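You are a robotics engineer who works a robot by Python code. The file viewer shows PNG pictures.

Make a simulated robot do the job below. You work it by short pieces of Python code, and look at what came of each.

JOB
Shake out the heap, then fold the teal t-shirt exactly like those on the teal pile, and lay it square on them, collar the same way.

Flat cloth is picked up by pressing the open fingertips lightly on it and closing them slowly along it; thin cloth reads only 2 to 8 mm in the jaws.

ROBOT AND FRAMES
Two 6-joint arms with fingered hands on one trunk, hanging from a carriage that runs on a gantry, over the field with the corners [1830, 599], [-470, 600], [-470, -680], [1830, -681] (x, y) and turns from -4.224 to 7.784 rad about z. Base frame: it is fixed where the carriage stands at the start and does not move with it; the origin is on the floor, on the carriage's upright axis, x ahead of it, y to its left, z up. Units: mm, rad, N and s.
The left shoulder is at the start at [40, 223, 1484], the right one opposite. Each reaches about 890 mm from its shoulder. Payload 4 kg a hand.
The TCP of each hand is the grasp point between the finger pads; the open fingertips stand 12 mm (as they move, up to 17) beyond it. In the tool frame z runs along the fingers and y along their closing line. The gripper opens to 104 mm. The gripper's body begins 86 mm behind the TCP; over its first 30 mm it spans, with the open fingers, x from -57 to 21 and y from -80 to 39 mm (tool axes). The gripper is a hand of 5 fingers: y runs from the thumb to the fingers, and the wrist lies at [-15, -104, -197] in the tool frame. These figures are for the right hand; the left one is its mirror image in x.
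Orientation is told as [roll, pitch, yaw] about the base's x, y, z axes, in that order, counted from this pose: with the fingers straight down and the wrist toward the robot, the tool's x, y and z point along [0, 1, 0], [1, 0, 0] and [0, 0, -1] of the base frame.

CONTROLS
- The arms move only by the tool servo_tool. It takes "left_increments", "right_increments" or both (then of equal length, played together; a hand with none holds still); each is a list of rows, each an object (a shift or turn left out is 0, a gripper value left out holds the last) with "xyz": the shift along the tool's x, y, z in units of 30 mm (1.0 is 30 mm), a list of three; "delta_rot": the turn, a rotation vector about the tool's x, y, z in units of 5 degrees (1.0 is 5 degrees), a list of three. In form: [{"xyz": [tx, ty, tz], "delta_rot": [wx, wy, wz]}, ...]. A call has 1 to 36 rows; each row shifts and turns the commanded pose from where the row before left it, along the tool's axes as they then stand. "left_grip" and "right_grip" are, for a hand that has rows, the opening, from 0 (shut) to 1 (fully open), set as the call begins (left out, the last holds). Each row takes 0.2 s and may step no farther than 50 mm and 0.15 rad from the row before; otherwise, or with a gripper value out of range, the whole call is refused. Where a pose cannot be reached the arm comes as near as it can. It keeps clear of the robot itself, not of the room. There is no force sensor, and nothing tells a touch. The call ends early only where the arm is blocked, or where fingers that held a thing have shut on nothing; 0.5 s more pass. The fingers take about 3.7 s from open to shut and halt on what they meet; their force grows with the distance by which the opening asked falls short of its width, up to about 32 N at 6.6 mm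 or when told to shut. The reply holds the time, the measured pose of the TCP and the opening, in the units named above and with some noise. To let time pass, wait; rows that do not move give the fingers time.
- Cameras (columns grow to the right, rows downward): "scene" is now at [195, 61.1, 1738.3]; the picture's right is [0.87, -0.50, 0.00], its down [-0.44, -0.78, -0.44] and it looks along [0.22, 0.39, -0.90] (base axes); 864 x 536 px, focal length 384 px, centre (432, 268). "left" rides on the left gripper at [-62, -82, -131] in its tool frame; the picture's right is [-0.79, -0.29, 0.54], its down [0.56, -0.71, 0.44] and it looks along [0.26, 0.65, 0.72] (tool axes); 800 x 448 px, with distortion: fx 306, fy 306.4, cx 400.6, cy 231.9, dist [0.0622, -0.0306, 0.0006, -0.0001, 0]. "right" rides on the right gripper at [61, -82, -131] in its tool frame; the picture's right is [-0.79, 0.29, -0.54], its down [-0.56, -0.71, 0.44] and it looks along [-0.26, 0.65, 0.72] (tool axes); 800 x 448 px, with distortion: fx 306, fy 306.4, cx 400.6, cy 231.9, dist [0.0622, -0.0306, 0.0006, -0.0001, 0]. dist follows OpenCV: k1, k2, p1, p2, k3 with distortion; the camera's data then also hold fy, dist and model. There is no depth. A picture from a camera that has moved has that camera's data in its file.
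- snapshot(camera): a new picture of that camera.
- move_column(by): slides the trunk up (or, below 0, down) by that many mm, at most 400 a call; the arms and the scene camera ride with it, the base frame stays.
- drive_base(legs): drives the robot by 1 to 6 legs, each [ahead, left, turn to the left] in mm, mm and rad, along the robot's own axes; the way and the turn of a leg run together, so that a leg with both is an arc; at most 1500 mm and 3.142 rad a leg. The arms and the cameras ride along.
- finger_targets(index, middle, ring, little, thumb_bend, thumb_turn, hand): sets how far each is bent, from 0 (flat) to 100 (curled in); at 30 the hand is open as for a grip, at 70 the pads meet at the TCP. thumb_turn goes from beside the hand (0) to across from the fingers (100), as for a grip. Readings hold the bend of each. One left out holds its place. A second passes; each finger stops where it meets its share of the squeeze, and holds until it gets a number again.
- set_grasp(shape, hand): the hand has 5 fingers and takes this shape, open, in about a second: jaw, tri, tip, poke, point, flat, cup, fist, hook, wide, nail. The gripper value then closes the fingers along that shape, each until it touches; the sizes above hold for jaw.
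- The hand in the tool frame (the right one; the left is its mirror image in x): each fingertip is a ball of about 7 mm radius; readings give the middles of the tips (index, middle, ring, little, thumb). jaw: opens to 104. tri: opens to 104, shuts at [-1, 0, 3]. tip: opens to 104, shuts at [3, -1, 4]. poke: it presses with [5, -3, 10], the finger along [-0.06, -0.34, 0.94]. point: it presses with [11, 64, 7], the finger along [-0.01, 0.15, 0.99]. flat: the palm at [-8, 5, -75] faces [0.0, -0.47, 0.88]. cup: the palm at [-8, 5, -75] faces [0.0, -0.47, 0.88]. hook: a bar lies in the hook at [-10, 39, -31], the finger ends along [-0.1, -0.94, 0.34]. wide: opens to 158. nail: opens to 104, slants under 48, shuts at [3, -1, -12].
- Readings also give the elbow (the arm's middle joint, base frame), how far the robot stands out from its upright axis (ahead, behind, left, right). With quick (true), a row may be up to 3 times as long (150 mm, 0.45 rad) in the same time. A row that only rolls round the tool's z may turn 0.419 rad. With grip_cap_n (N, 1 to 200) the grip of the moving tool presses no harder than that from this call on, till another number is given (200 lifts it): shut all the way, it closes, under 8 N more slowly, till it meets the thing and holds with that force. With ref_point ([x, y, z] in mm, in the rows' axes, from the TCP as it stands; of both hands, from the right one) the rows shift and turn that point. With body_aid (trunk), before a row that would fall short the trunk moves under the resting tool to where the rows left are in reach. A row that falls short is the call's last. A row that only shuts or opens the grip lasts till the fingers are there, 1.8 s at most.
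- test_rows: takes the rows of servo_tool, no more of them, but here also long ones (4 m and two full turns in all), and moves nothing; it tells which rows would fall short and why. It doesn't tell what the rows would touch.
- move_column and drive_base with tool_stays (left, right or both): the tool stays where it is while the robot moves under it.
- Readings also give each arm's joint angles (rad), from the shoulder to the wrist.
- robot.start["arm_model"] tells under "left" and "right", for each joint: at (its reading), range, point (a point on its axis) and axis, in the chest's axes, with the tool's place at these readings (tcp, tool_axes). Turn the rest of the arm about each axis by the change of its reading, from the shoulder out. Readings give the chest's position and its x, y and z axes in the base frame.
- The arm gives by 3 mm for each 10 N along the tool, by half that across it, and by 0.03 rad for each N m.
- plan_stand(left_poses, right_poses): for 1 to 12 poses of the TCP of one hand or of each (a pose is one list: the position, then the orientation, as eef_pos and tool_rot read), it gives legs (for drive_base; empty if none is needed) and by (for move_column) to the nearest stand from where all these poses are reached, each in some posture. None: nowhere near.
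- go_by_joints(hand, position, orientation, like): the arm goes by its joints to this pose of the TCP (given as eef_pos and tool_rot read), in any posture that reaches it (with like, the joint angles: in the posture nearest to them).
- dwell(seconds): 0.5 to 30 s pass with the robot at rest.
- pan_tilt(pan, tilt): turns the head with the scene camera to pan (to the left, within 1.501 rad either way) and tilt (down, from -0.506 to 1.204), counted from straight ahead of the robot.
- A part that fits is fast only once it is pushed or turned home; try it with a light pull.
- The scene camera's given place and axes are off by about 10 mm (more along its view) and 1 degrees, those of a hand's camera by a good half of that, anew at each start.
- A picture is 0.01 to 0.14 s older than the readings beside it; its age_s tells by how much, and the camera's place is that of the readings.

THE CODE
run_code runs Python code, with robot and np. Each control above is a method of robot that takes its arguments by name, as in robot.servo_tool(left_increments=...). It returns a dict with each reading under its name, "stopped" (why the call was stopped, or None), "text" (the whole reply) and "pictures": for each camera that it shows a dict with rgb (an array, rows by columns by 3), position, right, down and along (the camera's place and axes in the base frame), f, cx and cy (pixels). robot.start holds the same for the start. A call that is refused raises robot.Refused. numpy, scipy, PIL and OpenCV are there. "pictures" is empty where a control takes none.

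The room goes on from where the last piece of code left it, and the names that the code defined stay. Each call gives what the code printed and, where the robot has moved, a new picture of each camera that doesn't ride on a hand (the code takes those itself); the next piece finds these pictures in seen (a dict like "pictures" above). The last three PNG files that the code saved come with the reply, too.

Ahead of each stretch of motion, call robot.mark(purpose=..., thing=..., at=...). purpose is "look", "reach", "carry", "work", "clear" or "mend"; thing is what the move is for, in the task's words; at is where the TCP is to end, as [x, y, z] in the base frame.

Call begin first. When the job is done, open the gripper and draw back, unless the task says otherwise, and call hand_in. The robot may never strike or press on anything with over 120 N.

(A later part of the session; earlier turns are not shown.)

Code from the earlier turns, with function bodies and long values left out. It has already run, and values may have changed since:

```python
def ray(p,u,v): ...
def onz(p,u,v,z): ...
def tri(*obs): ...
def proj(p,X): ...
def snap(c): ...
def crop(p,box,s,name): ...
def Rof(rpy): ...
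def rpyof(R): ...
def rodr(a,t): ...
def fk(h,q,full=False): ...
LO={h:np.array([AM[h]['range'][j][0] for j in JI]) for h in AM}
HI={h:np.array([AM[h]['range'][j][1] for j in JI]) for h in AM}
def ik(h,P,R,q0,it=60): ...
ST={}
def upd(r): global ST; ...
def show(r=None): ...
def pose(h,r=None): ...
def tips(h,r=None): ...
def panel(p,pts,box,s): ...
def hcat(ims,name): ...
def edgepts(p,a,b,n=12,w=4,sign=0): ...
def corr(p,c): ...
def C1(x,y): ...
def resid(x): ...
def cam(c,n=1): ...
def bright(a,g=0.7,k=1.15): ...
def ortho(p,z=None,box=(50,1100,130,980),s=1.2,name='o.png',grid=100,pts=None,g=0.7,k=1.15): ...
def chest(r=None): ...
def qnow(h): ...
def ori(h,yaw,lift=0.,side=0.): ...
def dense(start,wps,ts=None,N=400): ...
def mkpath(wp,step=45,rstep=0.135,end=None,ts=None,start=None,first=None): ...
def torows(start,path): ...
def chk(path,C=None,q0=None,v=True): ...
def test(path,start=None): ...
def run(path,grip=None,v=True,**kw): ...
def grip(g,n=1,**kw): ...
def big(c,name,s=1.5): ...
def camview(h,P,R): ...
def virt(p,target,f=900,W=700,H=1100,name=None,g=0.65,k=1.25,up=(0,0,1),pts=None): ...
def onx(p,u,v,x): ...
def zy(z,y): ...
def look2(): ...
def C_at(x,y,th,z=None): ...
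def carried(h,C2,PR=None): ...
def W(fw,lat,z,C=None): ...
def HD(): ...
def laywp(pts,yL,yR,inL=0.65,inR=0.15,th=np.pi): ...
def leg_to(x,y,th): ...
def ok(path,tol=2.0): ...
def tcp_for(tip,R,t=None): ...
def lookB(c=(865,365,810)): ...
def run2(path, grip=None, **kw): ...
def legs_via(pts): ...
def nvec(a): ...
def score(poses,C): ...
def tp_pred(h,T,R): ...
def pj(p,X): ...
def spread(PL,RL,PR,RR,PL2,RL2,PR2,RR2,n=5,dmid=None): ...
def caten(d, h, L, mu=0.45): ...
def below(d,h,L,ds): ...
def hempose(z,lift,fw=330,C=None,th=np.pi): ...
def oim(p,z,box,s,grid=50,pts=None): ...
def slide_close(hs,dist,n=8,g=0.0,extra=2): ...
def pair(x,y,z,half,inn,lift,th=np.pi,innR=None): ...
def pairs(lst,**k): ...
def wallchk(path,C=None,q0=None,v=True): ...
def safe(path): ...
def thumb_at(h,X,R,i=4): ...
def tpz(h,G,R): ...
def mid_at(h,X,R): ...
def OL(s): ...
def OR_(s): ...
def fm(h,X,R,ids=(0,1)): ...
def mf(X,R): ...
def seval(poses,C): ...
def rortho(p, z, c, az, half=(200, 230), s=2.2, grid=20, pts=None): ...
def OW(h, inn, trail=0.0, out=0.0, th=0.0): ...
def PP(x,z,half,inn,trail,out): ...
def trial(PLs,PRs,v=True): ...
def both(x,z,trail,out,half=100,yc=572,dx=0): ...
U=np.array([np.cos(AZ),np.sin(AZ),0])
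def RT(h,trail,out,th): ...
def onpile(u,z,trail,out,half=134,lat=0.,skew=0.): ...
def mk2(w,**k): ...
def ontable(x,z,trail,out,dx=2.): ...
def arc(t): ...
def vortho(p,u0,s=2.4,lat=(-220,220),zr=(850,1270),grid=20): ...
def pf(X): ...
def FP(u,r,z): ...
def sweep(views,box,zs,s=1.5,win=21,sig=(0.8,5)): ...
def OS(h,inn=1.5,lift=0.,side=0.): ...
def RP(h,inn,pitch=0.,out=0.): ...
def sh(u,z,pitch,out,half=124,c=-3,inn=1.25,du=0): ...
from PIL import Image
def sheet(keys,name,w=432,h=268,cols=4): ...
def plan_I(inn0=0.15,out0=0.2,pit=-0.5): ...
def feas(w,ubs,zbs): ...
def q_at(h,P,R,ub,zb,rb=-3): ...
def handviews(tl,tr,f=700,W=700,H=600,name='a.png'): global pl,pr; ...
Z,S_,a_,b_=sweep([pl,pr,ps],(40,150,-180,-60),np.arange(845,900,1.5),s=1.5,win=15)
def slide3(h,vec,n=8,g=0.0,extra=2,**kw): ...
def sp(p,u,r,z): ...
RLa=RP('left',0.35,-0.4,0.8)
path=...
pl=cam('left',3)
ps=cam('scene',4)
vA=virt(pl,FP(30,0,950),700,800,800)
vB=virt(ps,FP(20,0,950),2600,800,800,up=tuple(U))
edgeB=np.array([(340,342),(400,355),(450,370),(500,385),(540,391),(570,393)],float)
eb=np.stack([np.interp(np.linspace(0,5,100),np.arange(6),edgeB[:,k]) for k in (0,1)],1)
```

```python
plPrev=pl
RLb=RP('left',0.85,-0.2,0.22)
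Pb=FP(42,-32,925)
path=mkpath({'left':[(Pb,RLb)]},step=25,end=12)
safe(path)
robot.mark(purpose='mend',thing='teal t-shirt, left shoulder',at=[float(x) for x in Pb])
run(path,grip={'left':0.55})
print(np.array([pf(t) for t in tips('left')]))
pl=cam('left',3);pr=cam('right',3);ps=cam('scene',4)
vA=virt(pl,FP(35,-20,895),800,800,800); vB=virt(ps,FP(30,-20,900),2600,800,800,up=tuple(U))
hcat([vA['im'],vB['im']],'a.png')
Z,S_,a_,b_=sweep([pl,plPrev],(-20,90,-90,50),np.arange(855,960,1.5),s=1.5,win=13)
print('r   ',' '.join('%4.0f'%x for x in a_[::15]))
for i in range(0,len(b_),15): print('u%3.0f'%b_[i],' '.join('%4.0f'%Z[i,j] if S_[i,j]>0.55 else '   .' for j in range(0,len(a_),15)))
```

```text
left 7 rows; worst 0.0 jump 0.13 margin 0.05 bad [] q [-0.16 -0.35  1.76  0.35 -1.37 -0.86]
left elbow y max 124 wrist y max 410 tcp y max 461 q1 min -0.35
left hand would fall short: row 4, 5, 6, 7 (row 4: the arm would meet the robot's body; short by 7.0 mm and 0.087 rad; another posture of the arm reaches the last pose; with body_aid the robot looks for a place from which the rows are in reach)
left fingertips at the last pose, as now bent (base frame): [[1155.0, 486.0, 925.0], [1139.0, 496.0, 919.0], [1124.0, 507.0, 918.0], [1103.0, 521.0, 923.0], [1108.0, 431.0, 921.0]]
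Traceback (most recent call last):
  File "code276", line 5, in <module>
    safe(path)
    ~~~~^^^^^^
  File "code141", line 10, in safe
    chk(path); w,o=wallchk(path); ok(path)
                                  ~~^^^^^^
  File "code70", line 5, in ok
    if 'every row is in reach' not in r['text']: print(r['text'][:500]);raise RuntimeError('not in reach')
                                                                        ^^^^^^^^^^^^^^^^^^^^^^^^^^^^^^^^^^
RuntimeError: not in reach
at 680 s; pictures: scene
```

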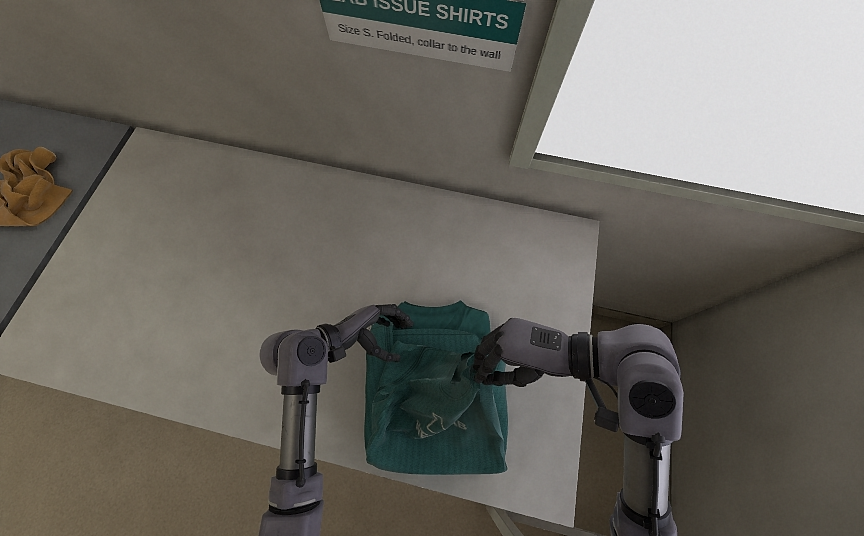

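```python
for ub,rb in [(-395,50),(-395,65),(-420,65)]:
    print(ub,rb,q_at('left',FP(42,-32,882),RLb,ub,1491,rb),q_at('left',Pb,RLb,ub,1491,rb),q_at('right',*pose('right'),ub,1491,rb))
print(pf(chest()[0]))
B=FP(-395,62,0); lg=legs_via([(B[0],B[1],HD())]); print(lg)
assert abs(lg[0][2])<0.01 and np.hypot(*lg[0][:2])<130
r=upd(robot.drive_base(legs=lg,tool_stays='both')); print(r.get('stopped'),pf(chest()[0]),pf(pose('left')[0]),pf(pose('right')[0]))
path=mkpath({'left':[(Pb,RLb)]},step=25,end=12)
safe(path)
run(path,grip={'left':0.55})
print(np.array([pf(t) for t in tips('left')]))
pl=cam('left',3);pr=cam('right',3);ps=cam('scene',4)
vA=virt(pl,FP(35,-20,895),800,800,800); vB=virt(ps,FP(30,-20,900),2600,800,800,up=tuple(U))
hcat([vA['im'],vB['im']],'a.png')
Z,S_,a_,b_=sweep([pl,plPrev],(-20,90,-90,50),np.arange(855,960,1.5),s=1.5,win=13)
print('r   ',' '.join('%4.0f'%x for x in a_[::15]))
for i in range(0,len(b_),15): print('u%3.0f'%b_[i],' '.join('%4.0f'%Z[i,j] if S_[i,j]>0.55 else '   .' for j in range(0,len(a_),15)))
```

```text
-395 50 (-0.02, [0.12, -0.14, 1.37, 0.56, -1.24, -0.85]) (-0.04, [0.09, -0.16, 1.54, 0.52, -1.36, -0.78]) (-0.07, [-0.01, -0.19, 2.22, 1.01, -1.83, -0.46])
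-395 65 (0.02, [0.12, -0.1, 1.38, 0.6, -1.25, -0.85]) (0.0, [0.09, -0.12, 1.55, 0.56, -1.37, -0.77]) (-0.15, [-0.01, -0.27, 2.21, 0.94, -1.86, -0.5])
-420 65 (0.02, [0.2, -0.1, 1.28, 0.61, -1.23, -0.86]) (0.01, [0.17, -0.11, 1.46, 0.57, -1.35, -0.78]) (-0.12, [0.06, -0.24, 2.13, 0.95, -1.83, -0.49])
[-307.     0.2 1491.3]
[[-87.85770593548315, -61.919512693994434, 0.0]]
None [-366.2   40.9 1491.3] [ 45.8 -69.8 985.7] [ -40.3   66.9 1152.6]
left 7 rows; worst 0.0 jump 0.12 margin 0.21 bad [] q [ 0.01 -0.19  1.63  0.49 -1.37 -0.78]
left elbow y max 116 wrist y max 410 tcp y max 461 q1 min -0.19
left at [1126.8  461.2  924.6] err [-0.3 -0.2 -0.4] 0.003 gap 57.0 t 684.1
[[ 58.9   1.  924.9]
 [ 72.  -11.9 918.5]
 [ 86.8 -24.6 916.8]
 [104.7 -40.9 922. ]
 [ 16.6 -58.7 921.4]]
r     -90  -80  -70  -60  -50  -40  -30  -20  -10    0   10   20   30   40
u 90  938    .  866  958  944    .  864  956  856  892  856  862  885  924
u 80  940    .    .    .    .    .    .  864  862  862  864  862  861  861
u 70  948    .    .    .    .    .  927  958  952  862  861  860  866  864
u 60  952    .    .    .    .    .  876    .  880  879  872  882    .  868
u 50    .    .    .    .    .  933  880  888  886  888  886  890  891  891
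u 40    .    .    .    .    .    .  890  891  891  891  891  894    .    .
u 30  934    .    .    .    .    .    .    .  892  898  892  906  904  855
u 20    .    .    .    .    .    .  900  891    .  896  910  910  939  936
u 10    .    .    .    .  958    .    .  904  897    .  909  930  934  860
u -0    .    .    .    .    .    .  888    .  945  908  915  940  951  958
u-10    .    .    .    .  878  886  888  898    .  938  928  957  952  958
at 684 s; pictures: scene, a.png
```

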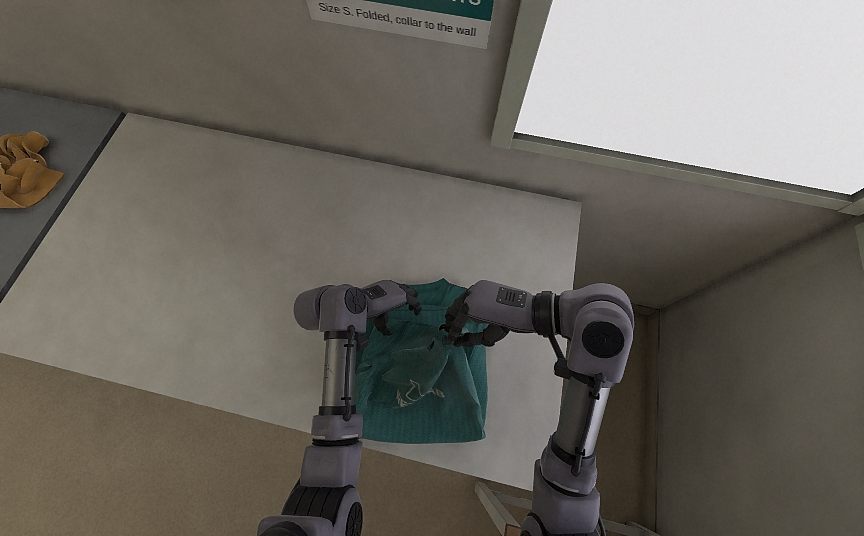

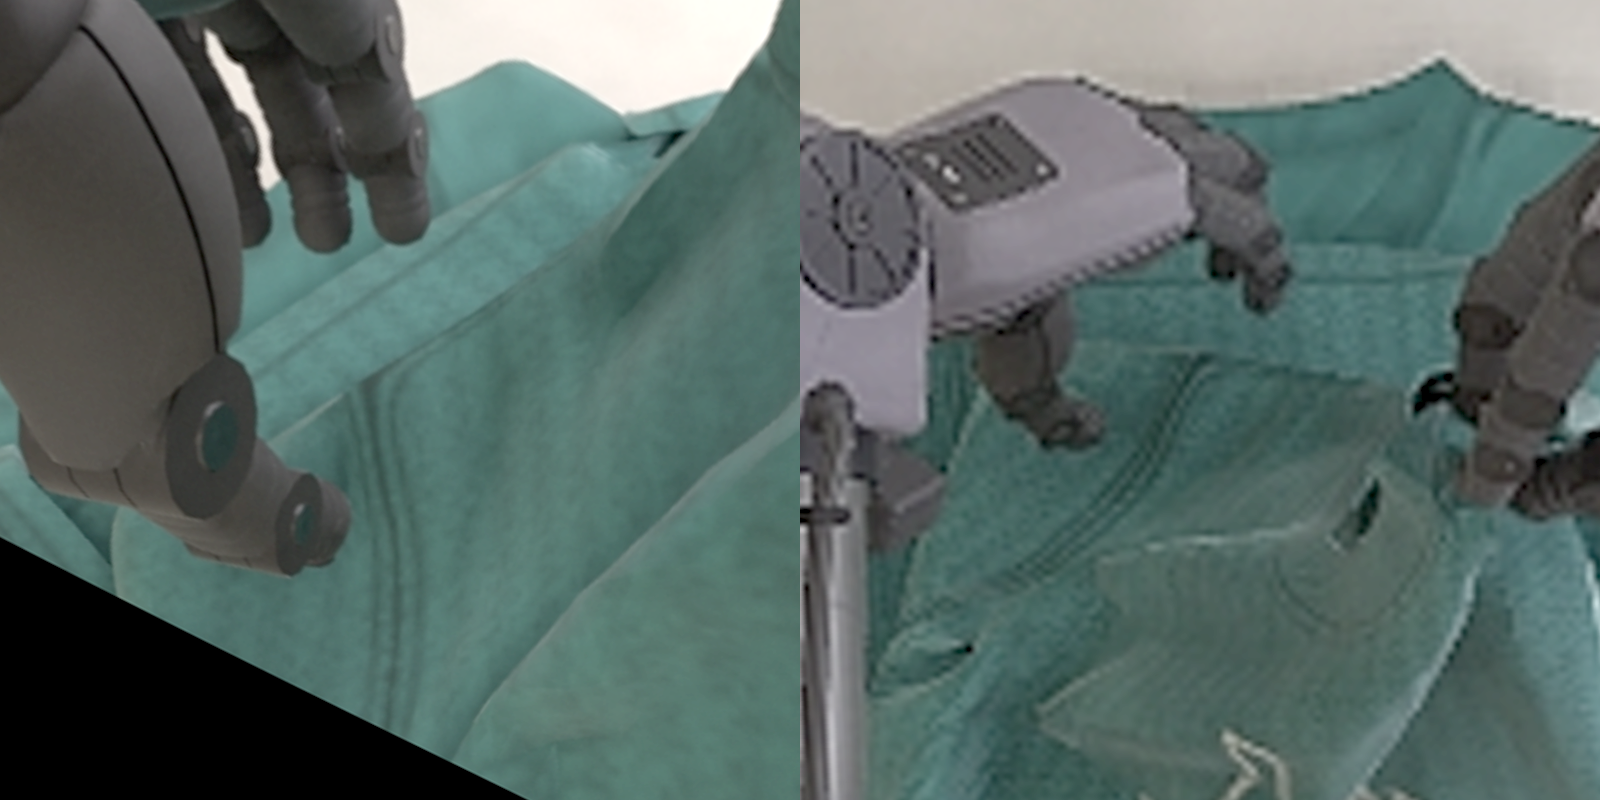

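```python
Pc=FP(46,-32,880)
path=mkpath({'left':[(FP(47,-32,905),RLb),(Pc,RLb)]},step=16,end=6); safe(path)
run(path)
print(np.array([pf(t) for t in tips('left')]))
pl=cam('left',2); v1=virt(pl,FP(40,-30,880),800,800,700)
v=pose('left')[1][:,1].copy(); v[2]=0; v/=np.linalg.norm(v)
slide3('left',-v*22+[0,0,0.5],n=10)
print(np.array([pf(t) for t in tips('left')]))
pl=cam('left',2); v2=virt(pl,FP(30,-45,880),800,800,700)
hcat([v1['im'],v2['im']],'a.png')
```

```text
left 4 rows; worst 0.1 jump 0.06 margin 0.22 bad [] q [ 0.05 -0.17  1.45  0.53 -1.24 -0.85]
left elbow y max 126 wrist y max 415 tcp y max 466 q1 min -0.18
left at [1127.1  465.   880.4] err [ 1.  -0.3  0.4] 0.004 gap 57.0 t 685.2
[[ 62.6   2.1 880.6]
 [ 75.6 -10.8 874.2]
 [ 90.4 -23.5 872.5]
 [108.3 -39.9 877.7]
 [ 20.2 -57.5 877.2]]
left gap 0.0 [ 31.1 -47.7 880.3] [70.0, 71.0, 72.0, 72.0, 69.0, 100.0] 688.5 None
[[ 27.6 -40.9 878.6]
 [ 38.7 -51.3 872.5]
 [ 49.3 -64.9 871.5]
 [ 64.5 -77.1 879.8]
 [ 23.2 -55.1 875.9]]
at 689 s; pictures: scene, a.png
```

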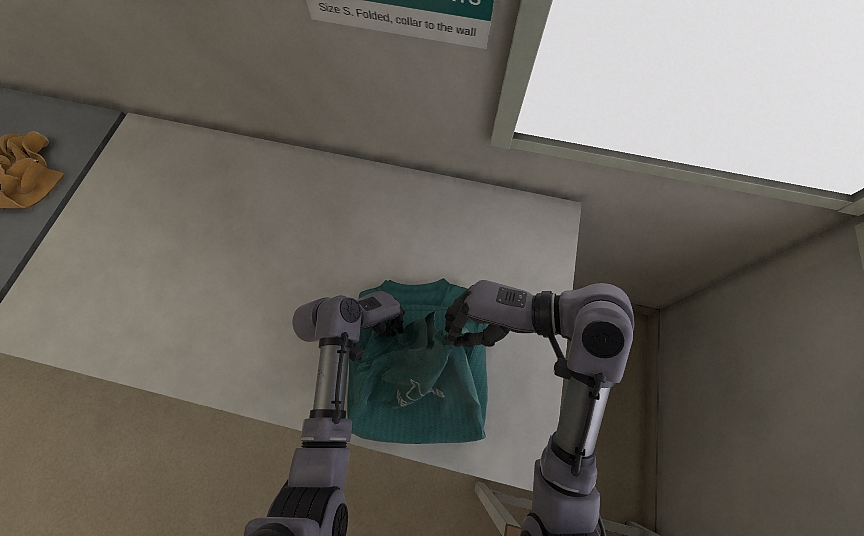

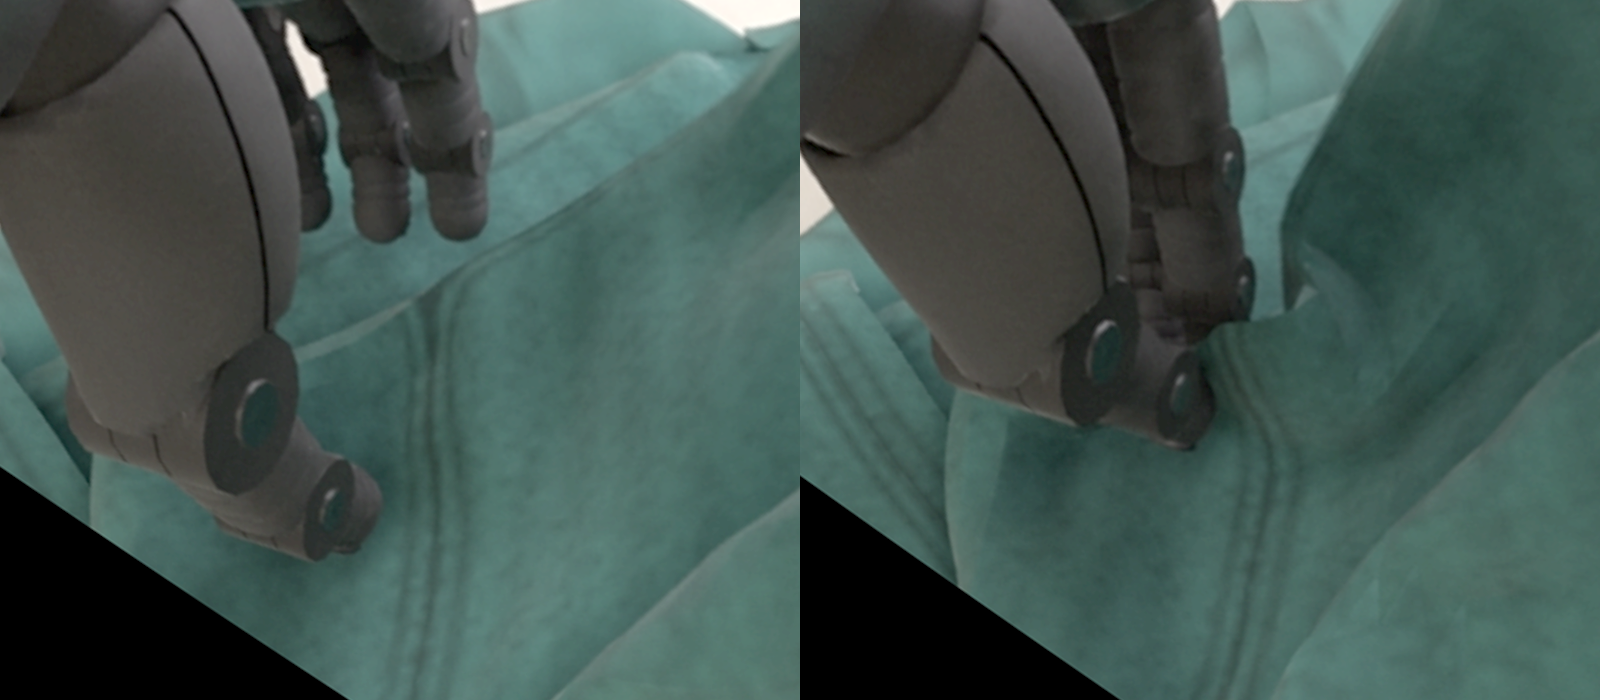

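```python
path=mkpath({'left':[(FP(22,-55,925),RP('left',0.8,-0.2,0.3)),(FP(0,-95,990),RP('left',0.7,-0.2,0.4))]},step=22,first=8,end=12); safe(path)
run(path)
robot.dwell(seconds=0.5)
pl=cam('left',3);pr=cam('right',3);ps=cam('scene',4)
PL=pose('left')[0]
hcat([virt(pl,PL,700,800,700)['im'],virt(pr,PL,1500,800,700)['im']],'a.png')
virt(ps,FP(-30,0,950),1500,1000,900,'b.png',up=tuple(U)); print(ST['left_finger_gap'],ST['left_bend'])
```

```text
left 7 rows; worst 0.2 jump 0.09 margin 0.27 bad [] q [-0.18  0.07  1.99  0.8  -1.38 -0.46]
left elbow y max 104 wrist y max 392 tcp y max 445 q1 min -0.13
left at [1075.7  405.6  990. ] err [ 0.1 -0.2  0. ] 0.002 gap 0.0 t 690.8
0.0 [70.0, 71.0, 72.0, 72.0, 69.0, 100.0]
at 691 s; pictures: scene, a.png, b.png
```

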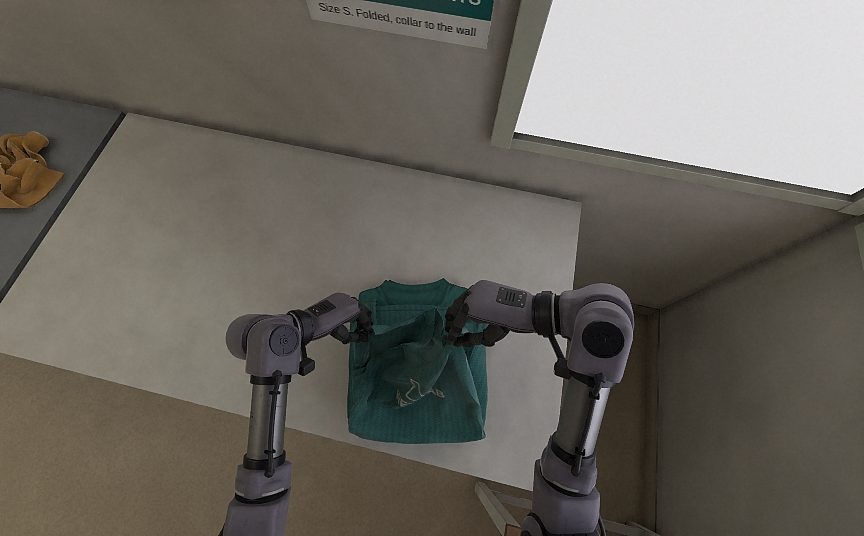

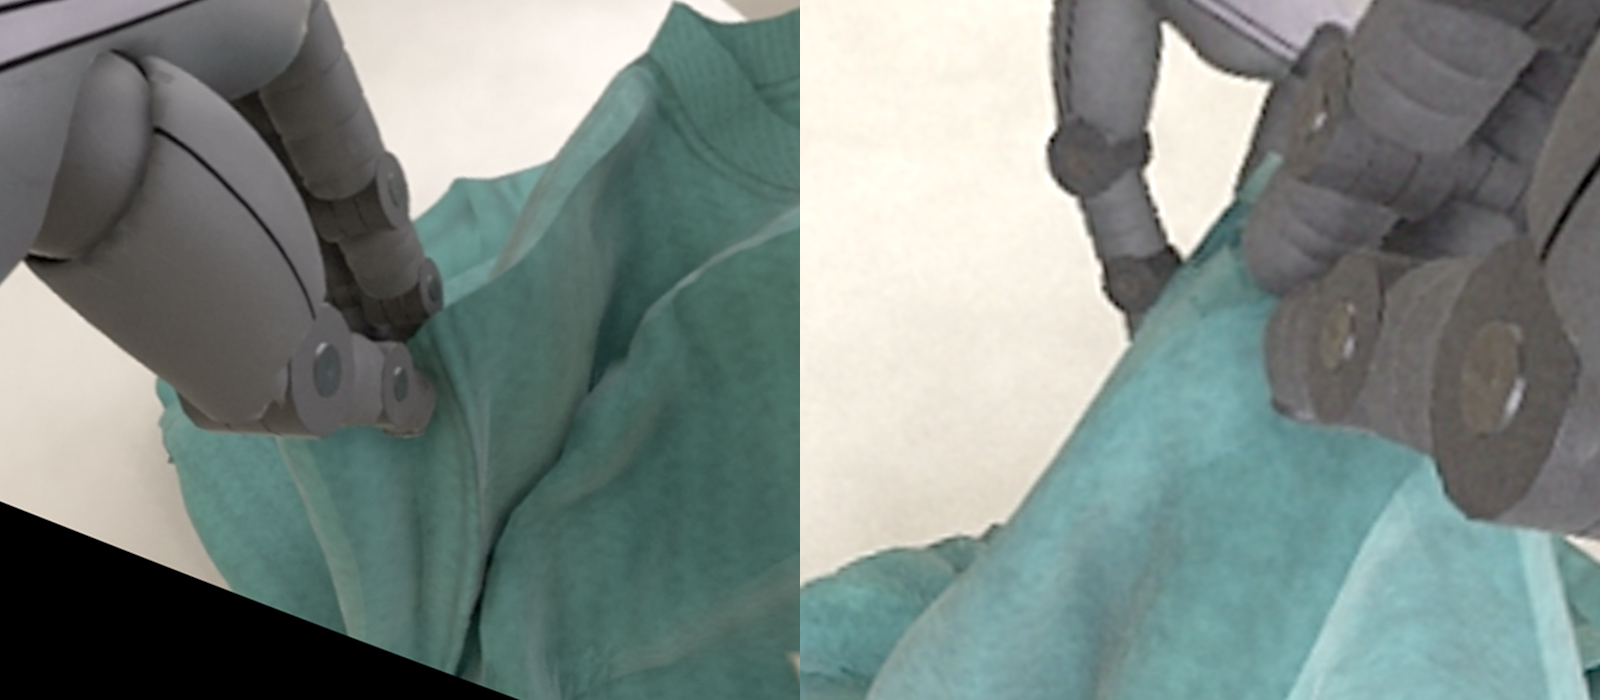

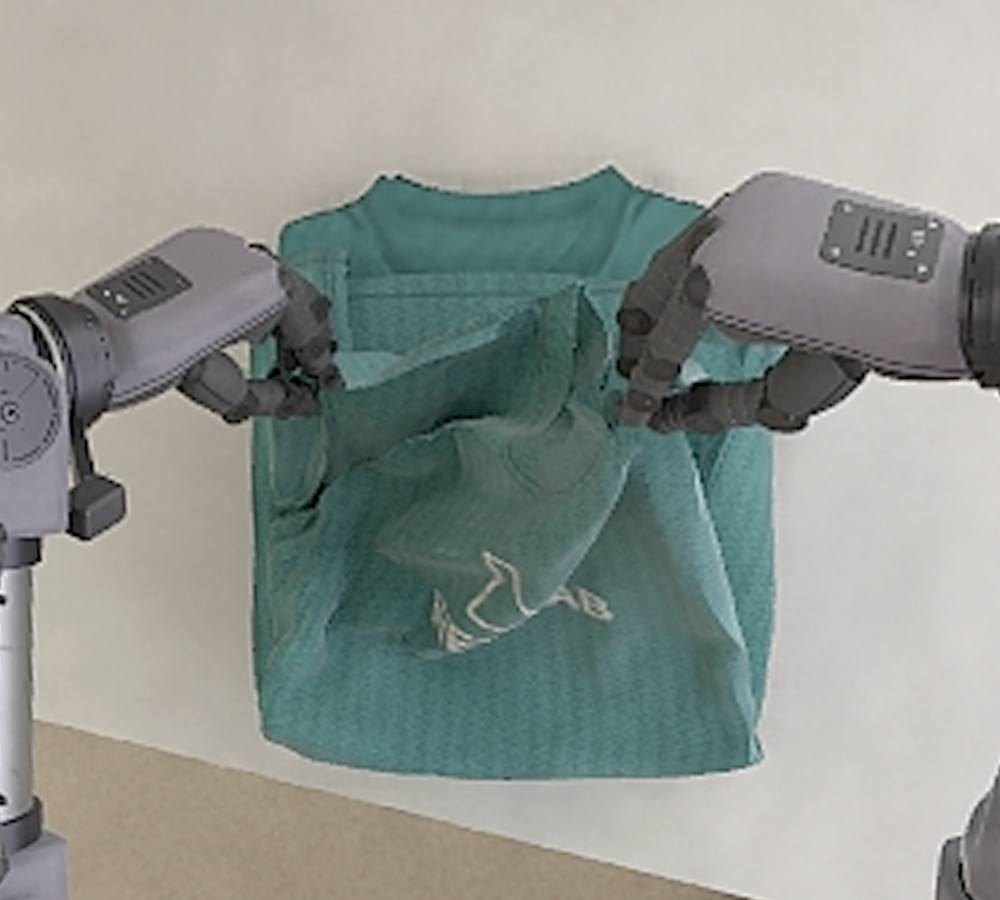

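```python
def best_ori(h,P,ub,zb,rb=0):
    out=[]
    for inn in [0.3,0.7,1.1]:
        for pit in [-0.3,0,0.3,0.6,0.9,1.2]:
            for o in [0.3,0.6,0.9]:
                m,q=q_at(h,P,RP(h,inn,pit,o),ub,zb,rb)
                if m>0.03: out.append((inn,pit,o,float(m)))
    return out
for (u_,z_,zb) in [(-40,1130,1491),(-20,1280,1491),(20,1420,1491),(60,1460,1491)]:
    print(u_,z_,best_ori('left',FP(u_,-160,z_),-366,zb))
```

```text
-40 1130 [(0.3, -0.3, 0.9, 0.04), (0.3, 0, 0.9, 0.04), (0.3, 0.3, 0.9, 0.06), (0.3, 0.6, 0.9, 0.12), (0.3, 0.9, 0.9, 0.24), (0.3, 1.2, 0.9, 0.31), (0.7, -0.3, 0.6, 0.05), (0.7, -0.3, 0.9, 0.11), (0.7, 0, 0.9, 0.12), (0.7, 0.3, 0.9, 0.15), (0.7, 0.6, 0.6, 0.05), (0.7, 0.6, 0.9, 0.21), (0.7, 0.9, 0.6, 0.15), (0.7, 0.9, 0.9, 0.26), (0.7, 1.2, 0.3, 0.16), (0.7, 1.2, 0.6, 0.23), (0.7, 1.2, 0.9, 0.32), (1.1, -0.3, 0.3, 0.07), (1.1, -0.3, 0.6, 0.12), (1.1, -0.3, 0.9, 0.2), (1.1, 0, 0.6, 0.09), (1.1, 0, 0.9, 0.2), (1.1, 0.3, 0.6, 0.07), (1.1, 0.3, 0.9, 0.21), (1.1, 0.6, 0.6, 0.08), (1.1, 0.6, 0.9, 0.23), (1.1, 0.9, 0.6, 0.13), (1.1, 0.9, 0.9, 0.26), (1.1, 1.2, 0.3, 0.09), (1.1, 1.2, 0.6, 0.19), (1.1, 1.2, 0.9, 0.29)]
-20 1280 [(1.1, -0.3, 0.9, 0.07), (1.1, 0, 0.9, 0.08), (1.1, 0.3, 0.9, 0.09)]
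20 1420 [(1.1, -0.3, 0.6, 0.07), (1.1, -0.3, 0.9, 0.07), (1.1, 0, 0.9, 0.06), (1.1, 0.3, 0.9, 0.06), (1.1, 0.9, 0.6, 0.05)]
60 1460 [(0.7, -0.3, 0.6, 0.09), (0.7, -0.3, 0.9, 0.06), (1.1, -0.3, 0.6, 0.15), (1.1, -0.3, 0.9, 0.13), (1.1, 0, 0.6, 0.09), (1.1, 0, 0.9, 0.1), (1.1, 0.3, 0.6, 0.04), (1.1, 0.3, 0.9, 0.09), (1.1, 0.6, 0.9, 0.09), (1.1, 0.9, 0.9, 0.1), (1.1, 1.2, 0.9, 0.12)]
at 691 s; pictures: none, as the robot has not moved
```

```python
OLh=RP('left',1.05,-0.2,0.8); ORh=RP('right',1.15,-0.25,0.8)
w=[((FP(-30,-150,1075),RP('left',0.9,-0.2,0.6)),(FP(-38,105,1158),RP('right',1.2,-0.3,0.7))),
   ((FP(-35,-185,1150),OLh),(FP(-35,122,1180),ORh)),
   ((FP(-10,-185,1270),OLh),(FP(-10,122,1300),ORh))]
path=mk2(w,step=30,first=12,end=15); safe(path)
robot.mark(purpose='mend',thing='teal t-shirt, lift off the pile to refold',at=[float(x) for x in w[-1][0][0]])
run(path)
ps=cam('scene',2); virt(ps,FP(-30,0,1100),700,1000,800,'a.png',up=tuple(U))
pl=cam('left',2);pr=cam('right',2)
hcat([Image.fromarray(bright(pl['rgb'],0.7,1.15)),Image.fromarray(pr['rgb'])],'b.png')
```

```text
left 12 rows; worst 0.1 jump 0.28 margin 0.08 bad [] q [-0.25  1.51  2.15  2.78 -0.7  -0.98]
right 12 rows; worst 0.0 jump 0.14 margin 0.04 bad [] q [ 0.08  0.44  2.47  1.55 -1.3   0.02]
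left elbow y max 20 wrist y max 325 tcp y max 398 q1 min 0.14
right elbow y max 258 wrist y max 485 tcp y max 447 q1 min -0.08
left at [ 989.   374.3 1269.6] err [-1.4 -0.8 -0.4] 0.004 gap 0.0 t 694.3
right at [1288.8  447.1 1299.7] err [-0.2  0.3 -0.3] 0.004 gap 0.0 t 694.3
at 696 s; pictures: scene, a.png, b.png
```

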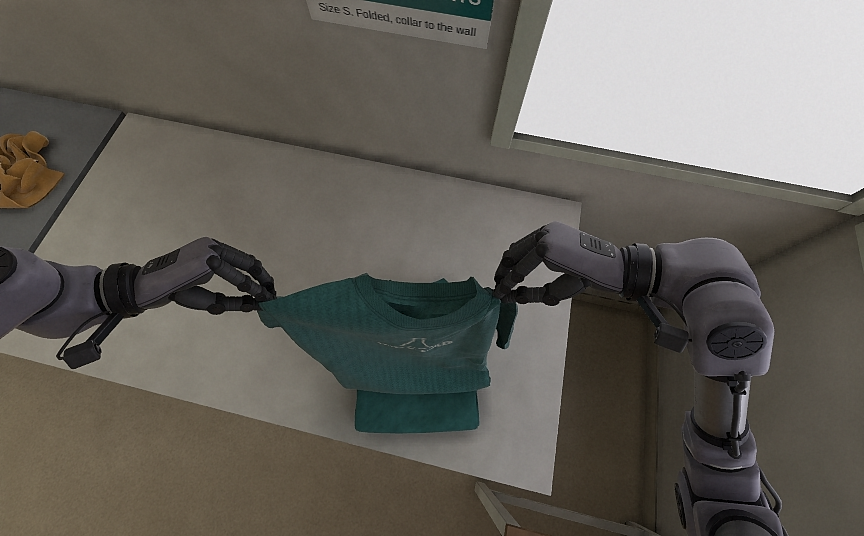

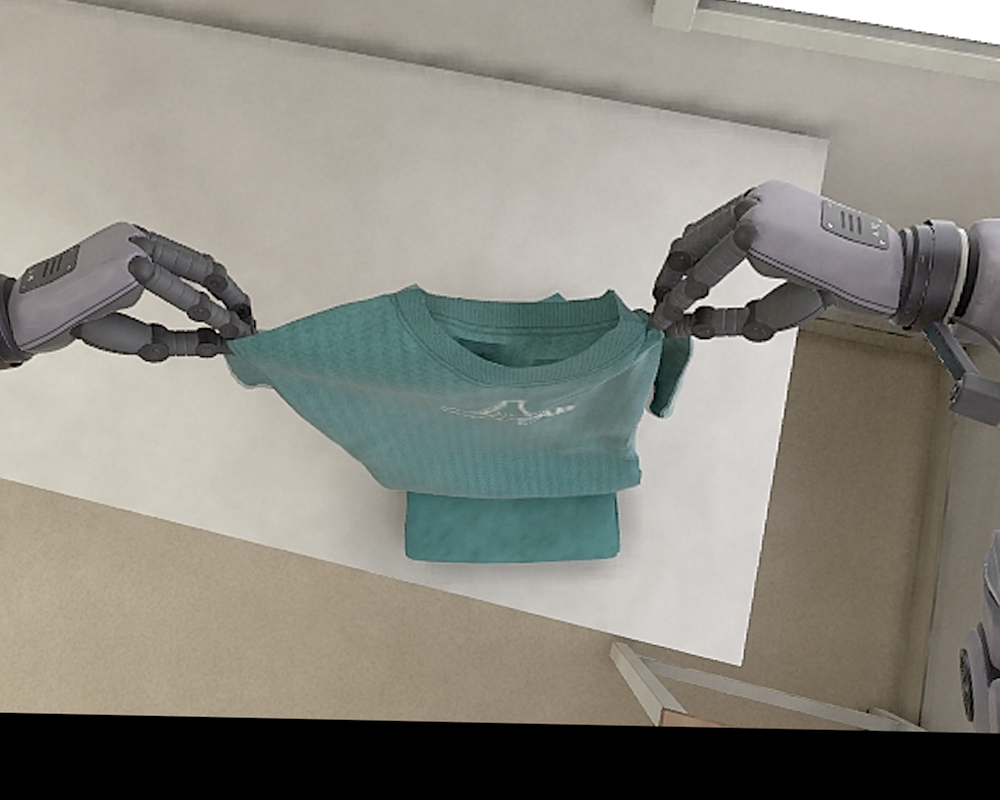

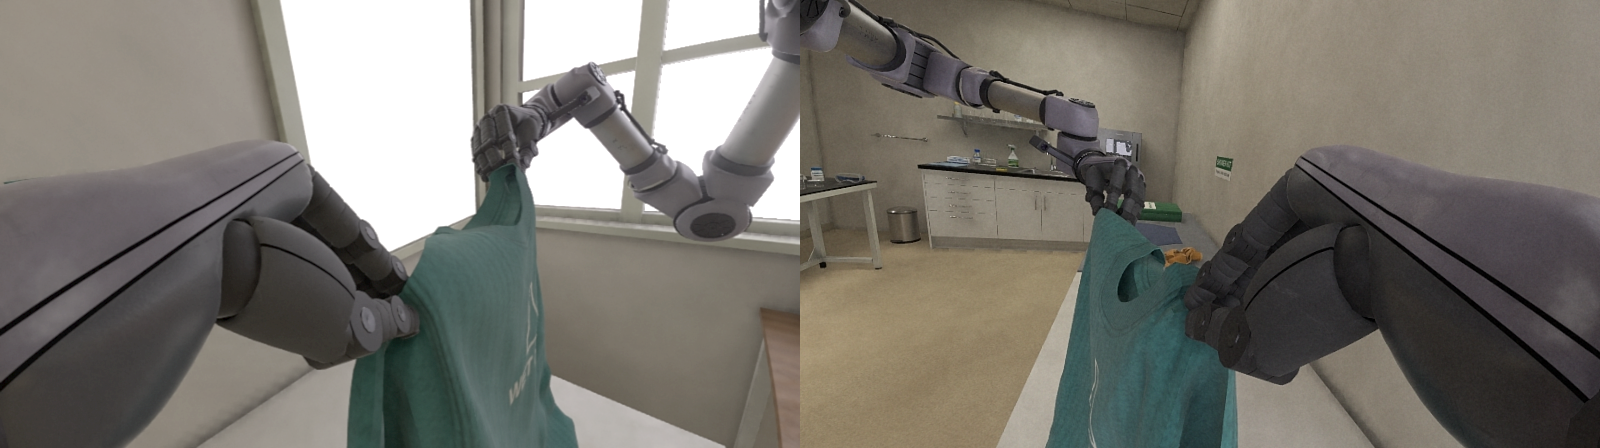

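```python
cp,cR=chest(); C2=(cp+[0,0,134],cR)
def endq(h,P,R,C,P0=None):
    st=pose(h); st=(st[0]+(C[0]-chest()[0]),st[1])
    p=mkpath({h:[(P,R)]},start={h:st},step=30)[h]; q=qnow(h); mm=9; worst=0
    for a,b in p:
        q,e=ik(h,C[1].T@(a-C[0]),C[1].T@b,q); worst=max(worst,e); mm=min(mm,(q-LO[h]).min(),(HI[h]-q).min())
    return round(worst,1),round(mm,2),q.round(2).tolist()
for u_ in [70,120]:
  for inn,pit,o in [(1.05,-0.2,0.55),(1.05,0.3,0.6),(0.8,0.0,0.5),(1.05,0.8,0.6),(0.7,0.9,0.7),(1.05,-0.2,0.8)]:
    print(u_,inn,pit,o,endq('left',FP(u_,-170,1545),RP('left',inn,pit,o),C2),endq('right',FP(u_,137,1575),RP('right',inn,pit,o),C2))
```

```text
70 1.05 -0.2 0.55 (np.float64(0.1), np.float64(0.24), [0.6, 0.86, 2.15, 1.89, -1.46, 0.11]) (np.float64(0.0), np.float64(0.05), [0.76, 0.24, 2.26, 1.47, -1.86, 0.4])
70 1.05 0.3 0.6 (np.float64(0.2), np.float64(0.06), [0.29, 1.3, 2.31, 2.1, -0.75, -0.49]) (np.float64(0.0), np.float64(0.02), [0.59, 0.32, 2.46, 1.35, -1.56, 0.01])
70 0.8 0.0 0.5 (np.float64(0.2), np.float64(0.11), [0.5, 0.98, 2.34, 1.68, -1.28, 0.28]) (np.float64(7.5), np.float64(0.0), [0.75, 0.1, 2.41, 1.16, -2.01, 0.45])
70 1.05 0.8 0.6 (np.float64(98.6), np.float64(0.0), [0.06, 1.67, 2.23, 2.86, -0.43, -1.94]) (np.float64(31.1), np.float64(0.0), [0.39, 0.37, 2.51, 1.26, -1.24, -0.47])
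70 0.7 0.9 0.7 (np.float64(221.3), np.float64(0.0), [-0.05, 1.76, 2.03, 2.86, -0.58, -2.23]) (np.float64(54.7), np.float64(0.0), [0.22, 0.28, 2.51, 1.1, -1.06, -0.32])
70 1.05 -0.2 0.8 (np.float64(0.2), np.float64(0.16), [0.41, 1.04, 2.13, 2.13, -1.09, -0.06]) (np.float64(0.0), np.float64(0.06), [0.59, 0.4, 2.31, 1.56, -1.48, 0.37])
120 1.05 -0.2 0.55 (np.float64(0.1), np.float64(0.32), [0.72, 0.64, 1.97, 1.75, -1.65, 0.08]) (np.float64(0.0), np.float64(0.07), [0.83, 0.17, 2.07, 1.38, -1.9, 0.27])
120 1.05 0.3 0.6 (np.float64(0.1), np.float64(0.19), [0.49, 0.89, 2.17, 1.82, -1.13, -0.37]) (np.float64(0.0), np.float64(0.05), [0.67, 0.23, 2.28, 1.29, -1.61, -0.11])
120 0.8 0.0 0.5 (np.float64(0.1), np.float64(0.24), [0.64, 0.69, 2.17, 1.54, -1.55, 0.22]) (np.float64(0.0), np.float64(0.0), [0.8, 0.05, 2.23, 1.07, -2.01, 0.31])
120 1.05 0.8 0.6 (np.float64(0.1), np.float64(0.06), [0.25, 1.15, 2.26, 2.09, -0.61, -1.05]) (np.float64(0.0), np.float64(0.03), [0.48, 0.26, 2.41, 1.25, -1.31, -0.58])
120 0.7 0.9 0.7 (np.float64(32.8), np.float64(0.0), [0.12, 1.26, 2.25, 2.52, -0.31, -1.26]) (np.float64(0.0), np.float64(0.01), [0.34, 0.21, 2.46, 1.13, -1.11, -0.41])
120 1.05 -0.2 0.8 (np.float64(0.2), np.float64(0.26), [0.57, 0.78, 1.97, 1.94, -1.32, -0.01]) (np.float64(0.0), np.float64(0.08), [0.68, 0.3, 2.12, 1.5, -1.56, 0.27])
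at 696 s; pictures: none, as the robot has not moved
```

```python
r=upd(robot.move_column(by=134)); print(r.get('stopped'),chest()[0])
OLh=RP('left',1.05,-0.2,0.65); ORh=RP('right',1.1,-0.2,0.8)
path=mkpath({'left':[(FP(70,-170,1535),OLh)],'right':[(FP(70,137,1565),ORh)]},step=28,first=14,end=14); safe(path)
run(path)
r=upd(robot.pan_tilt(pan=0,tilt=1.0))
ps=cam('scene',3); Image.fromarray(bright(ps['rgb'],0.7,1.15)).resize((1512,938),Image.LANCZOS).save('a.png')
pl=cam('left',2);pr=cam('right',2)
hcat([Image.fromarray(bright(pl['rgb'],0.7,1.15)),Image.fromarray(bright(pr['rgb'],0.7,1.15))],'b.png')
```

```text
None [1293.3   81.4 1625. ]
left 7 rows; worst 0.2 jump 0.21 margin 0.15 bad [] q [ 0.5   0.94  2.15  1.97 -1.29  0.04]
right 7 rows; worst 0.0 jump 0.08 margin 0.05 bad [] q [ 0.57  0.41  2.29  1.59 -1.45  0.29]
left elbow y max 125 wrist y max 392 tcp y max 456 q1 min 0.94
right elbow y max 393 wrist y max 558 tcp y max 528 q1 min 0.41
left at [ 986.8  455.7 1535.5] err [ 0.4 -0.7  0.5] 0.006 gap 0.0 t 702.3
right at [1285.1  528.1 1565.2] err [0.2 0.1 0.2] 0.004 gap 0.0 t 702.3
at 705 s; pictures: scene, a.png, b.png
```

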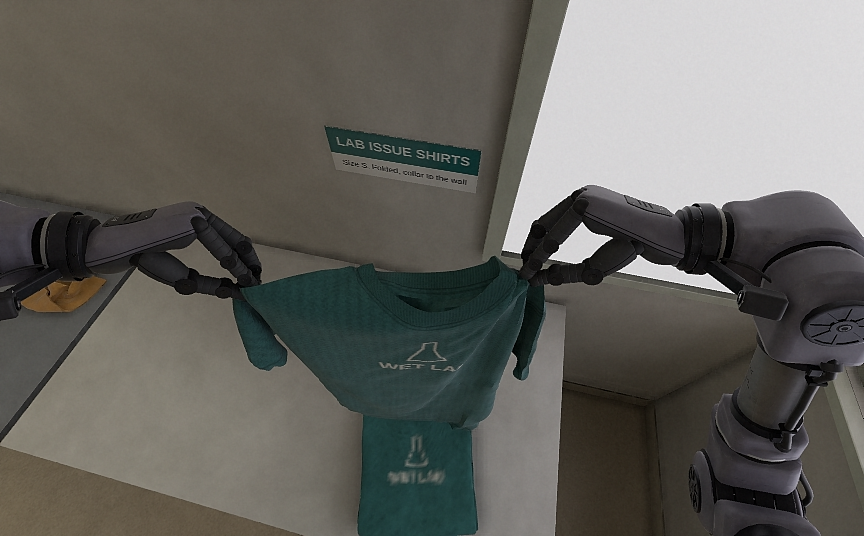

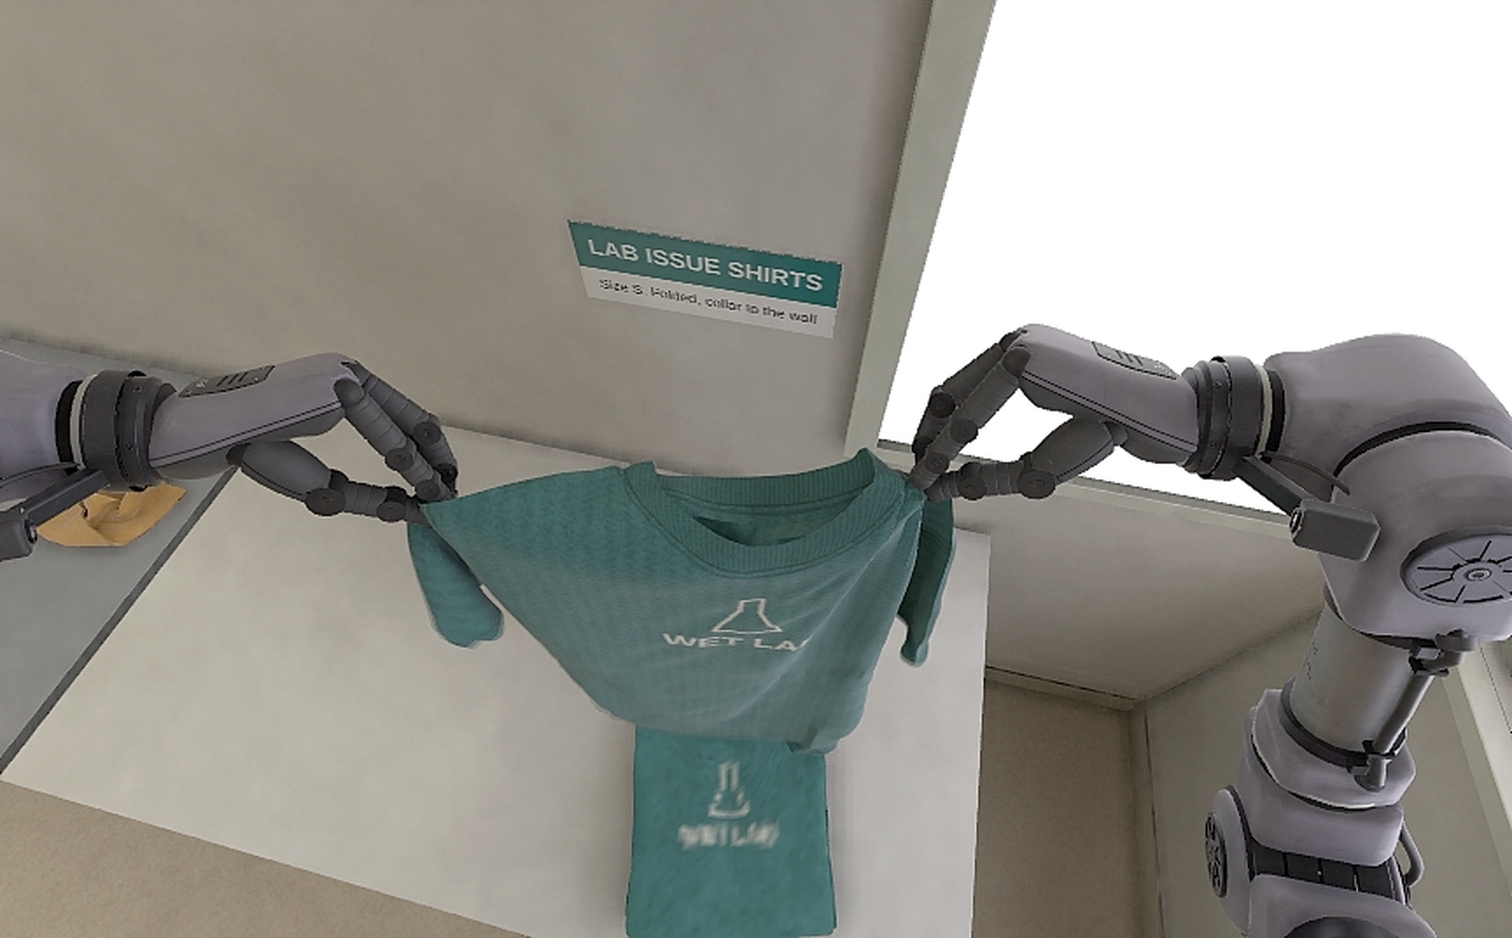

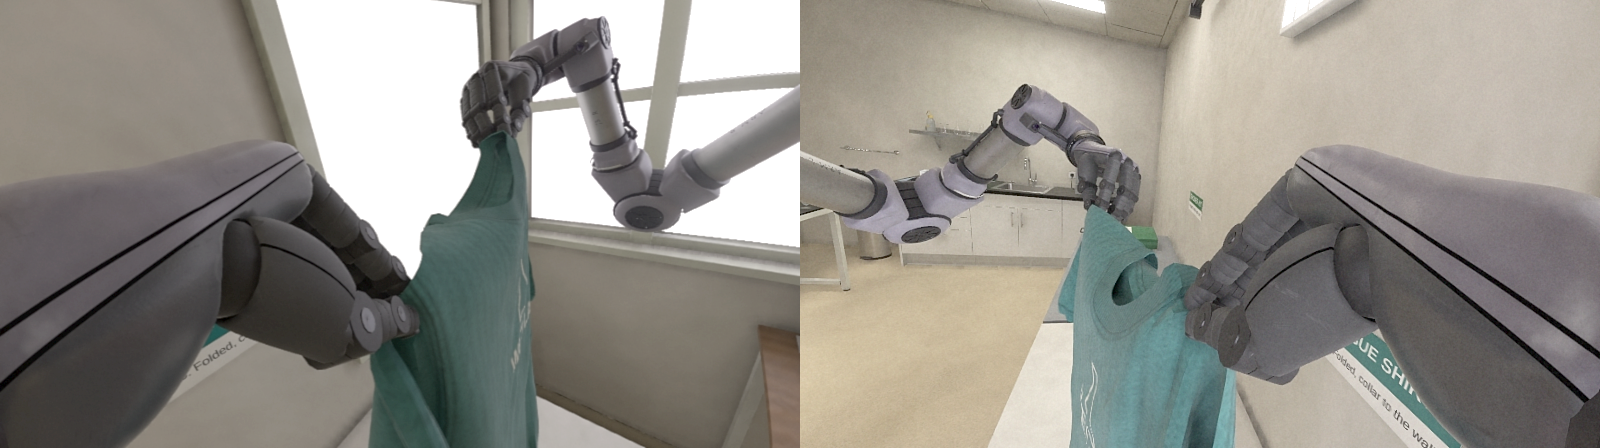

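```python
ORs=RP('right',0.25,0.0,1.3)
w=[((FP(70,-110,1560),RP('left',1.05,-0.2,0.7)),(FP(70,150,1430),RP('right',0.7,-0.1,1.05))),
   ((FP(70,-10,1570),RP('left',1.05,-0.2,0.85)),(FP(70,95,1275),ORs))]
path=mk2(w,step=30,first=14,end=14); safe(path)
robot.mark(purpose='mend',thing='teal t-shirt, right shoulder tip',at=[float(x) for x in w[-1][1][0]])
run(path)
robot.dwell(seconds=0.5)
ps=cam('scene',3);pr=cam('right',3); pl=cam('left',2)
PR=pose('right')[0]
hcat([virt(ps,FP(70,40,1230),900,700,900)['im'],virt(pr,PR+[0,0,-30],450,800,900)['im']],'a.png')
```

```text
left 12 rows; worst 0.2 jump 0.08 margin 0.17 bad [] q [ 0.56  0.15  2.34  1.37 -1.59  0.38]
right 12 rows; worst 0.0 jump 0.11 margin 0.18 bad [] q [-0.15  0.05  2.03  1.32 -0.99  0.06]
left elbow y max 259 wrist y max 418 tcp y max 494 q1 min 0.15
right elbow y max 377 wrist y max 554 tcp y max 531 q1 min 0.05
left at [1141.7  493.2 1569.3] err [-0.2 -0.5 -0.7] 0.002 gap 0.0 t 710.0
right at [1243.7  518.4 1275.4] err [-0.3  0.2  0.4] 0.006 gap 0.0 t 710.0
at 712 s; pictures: scene, a.png
```

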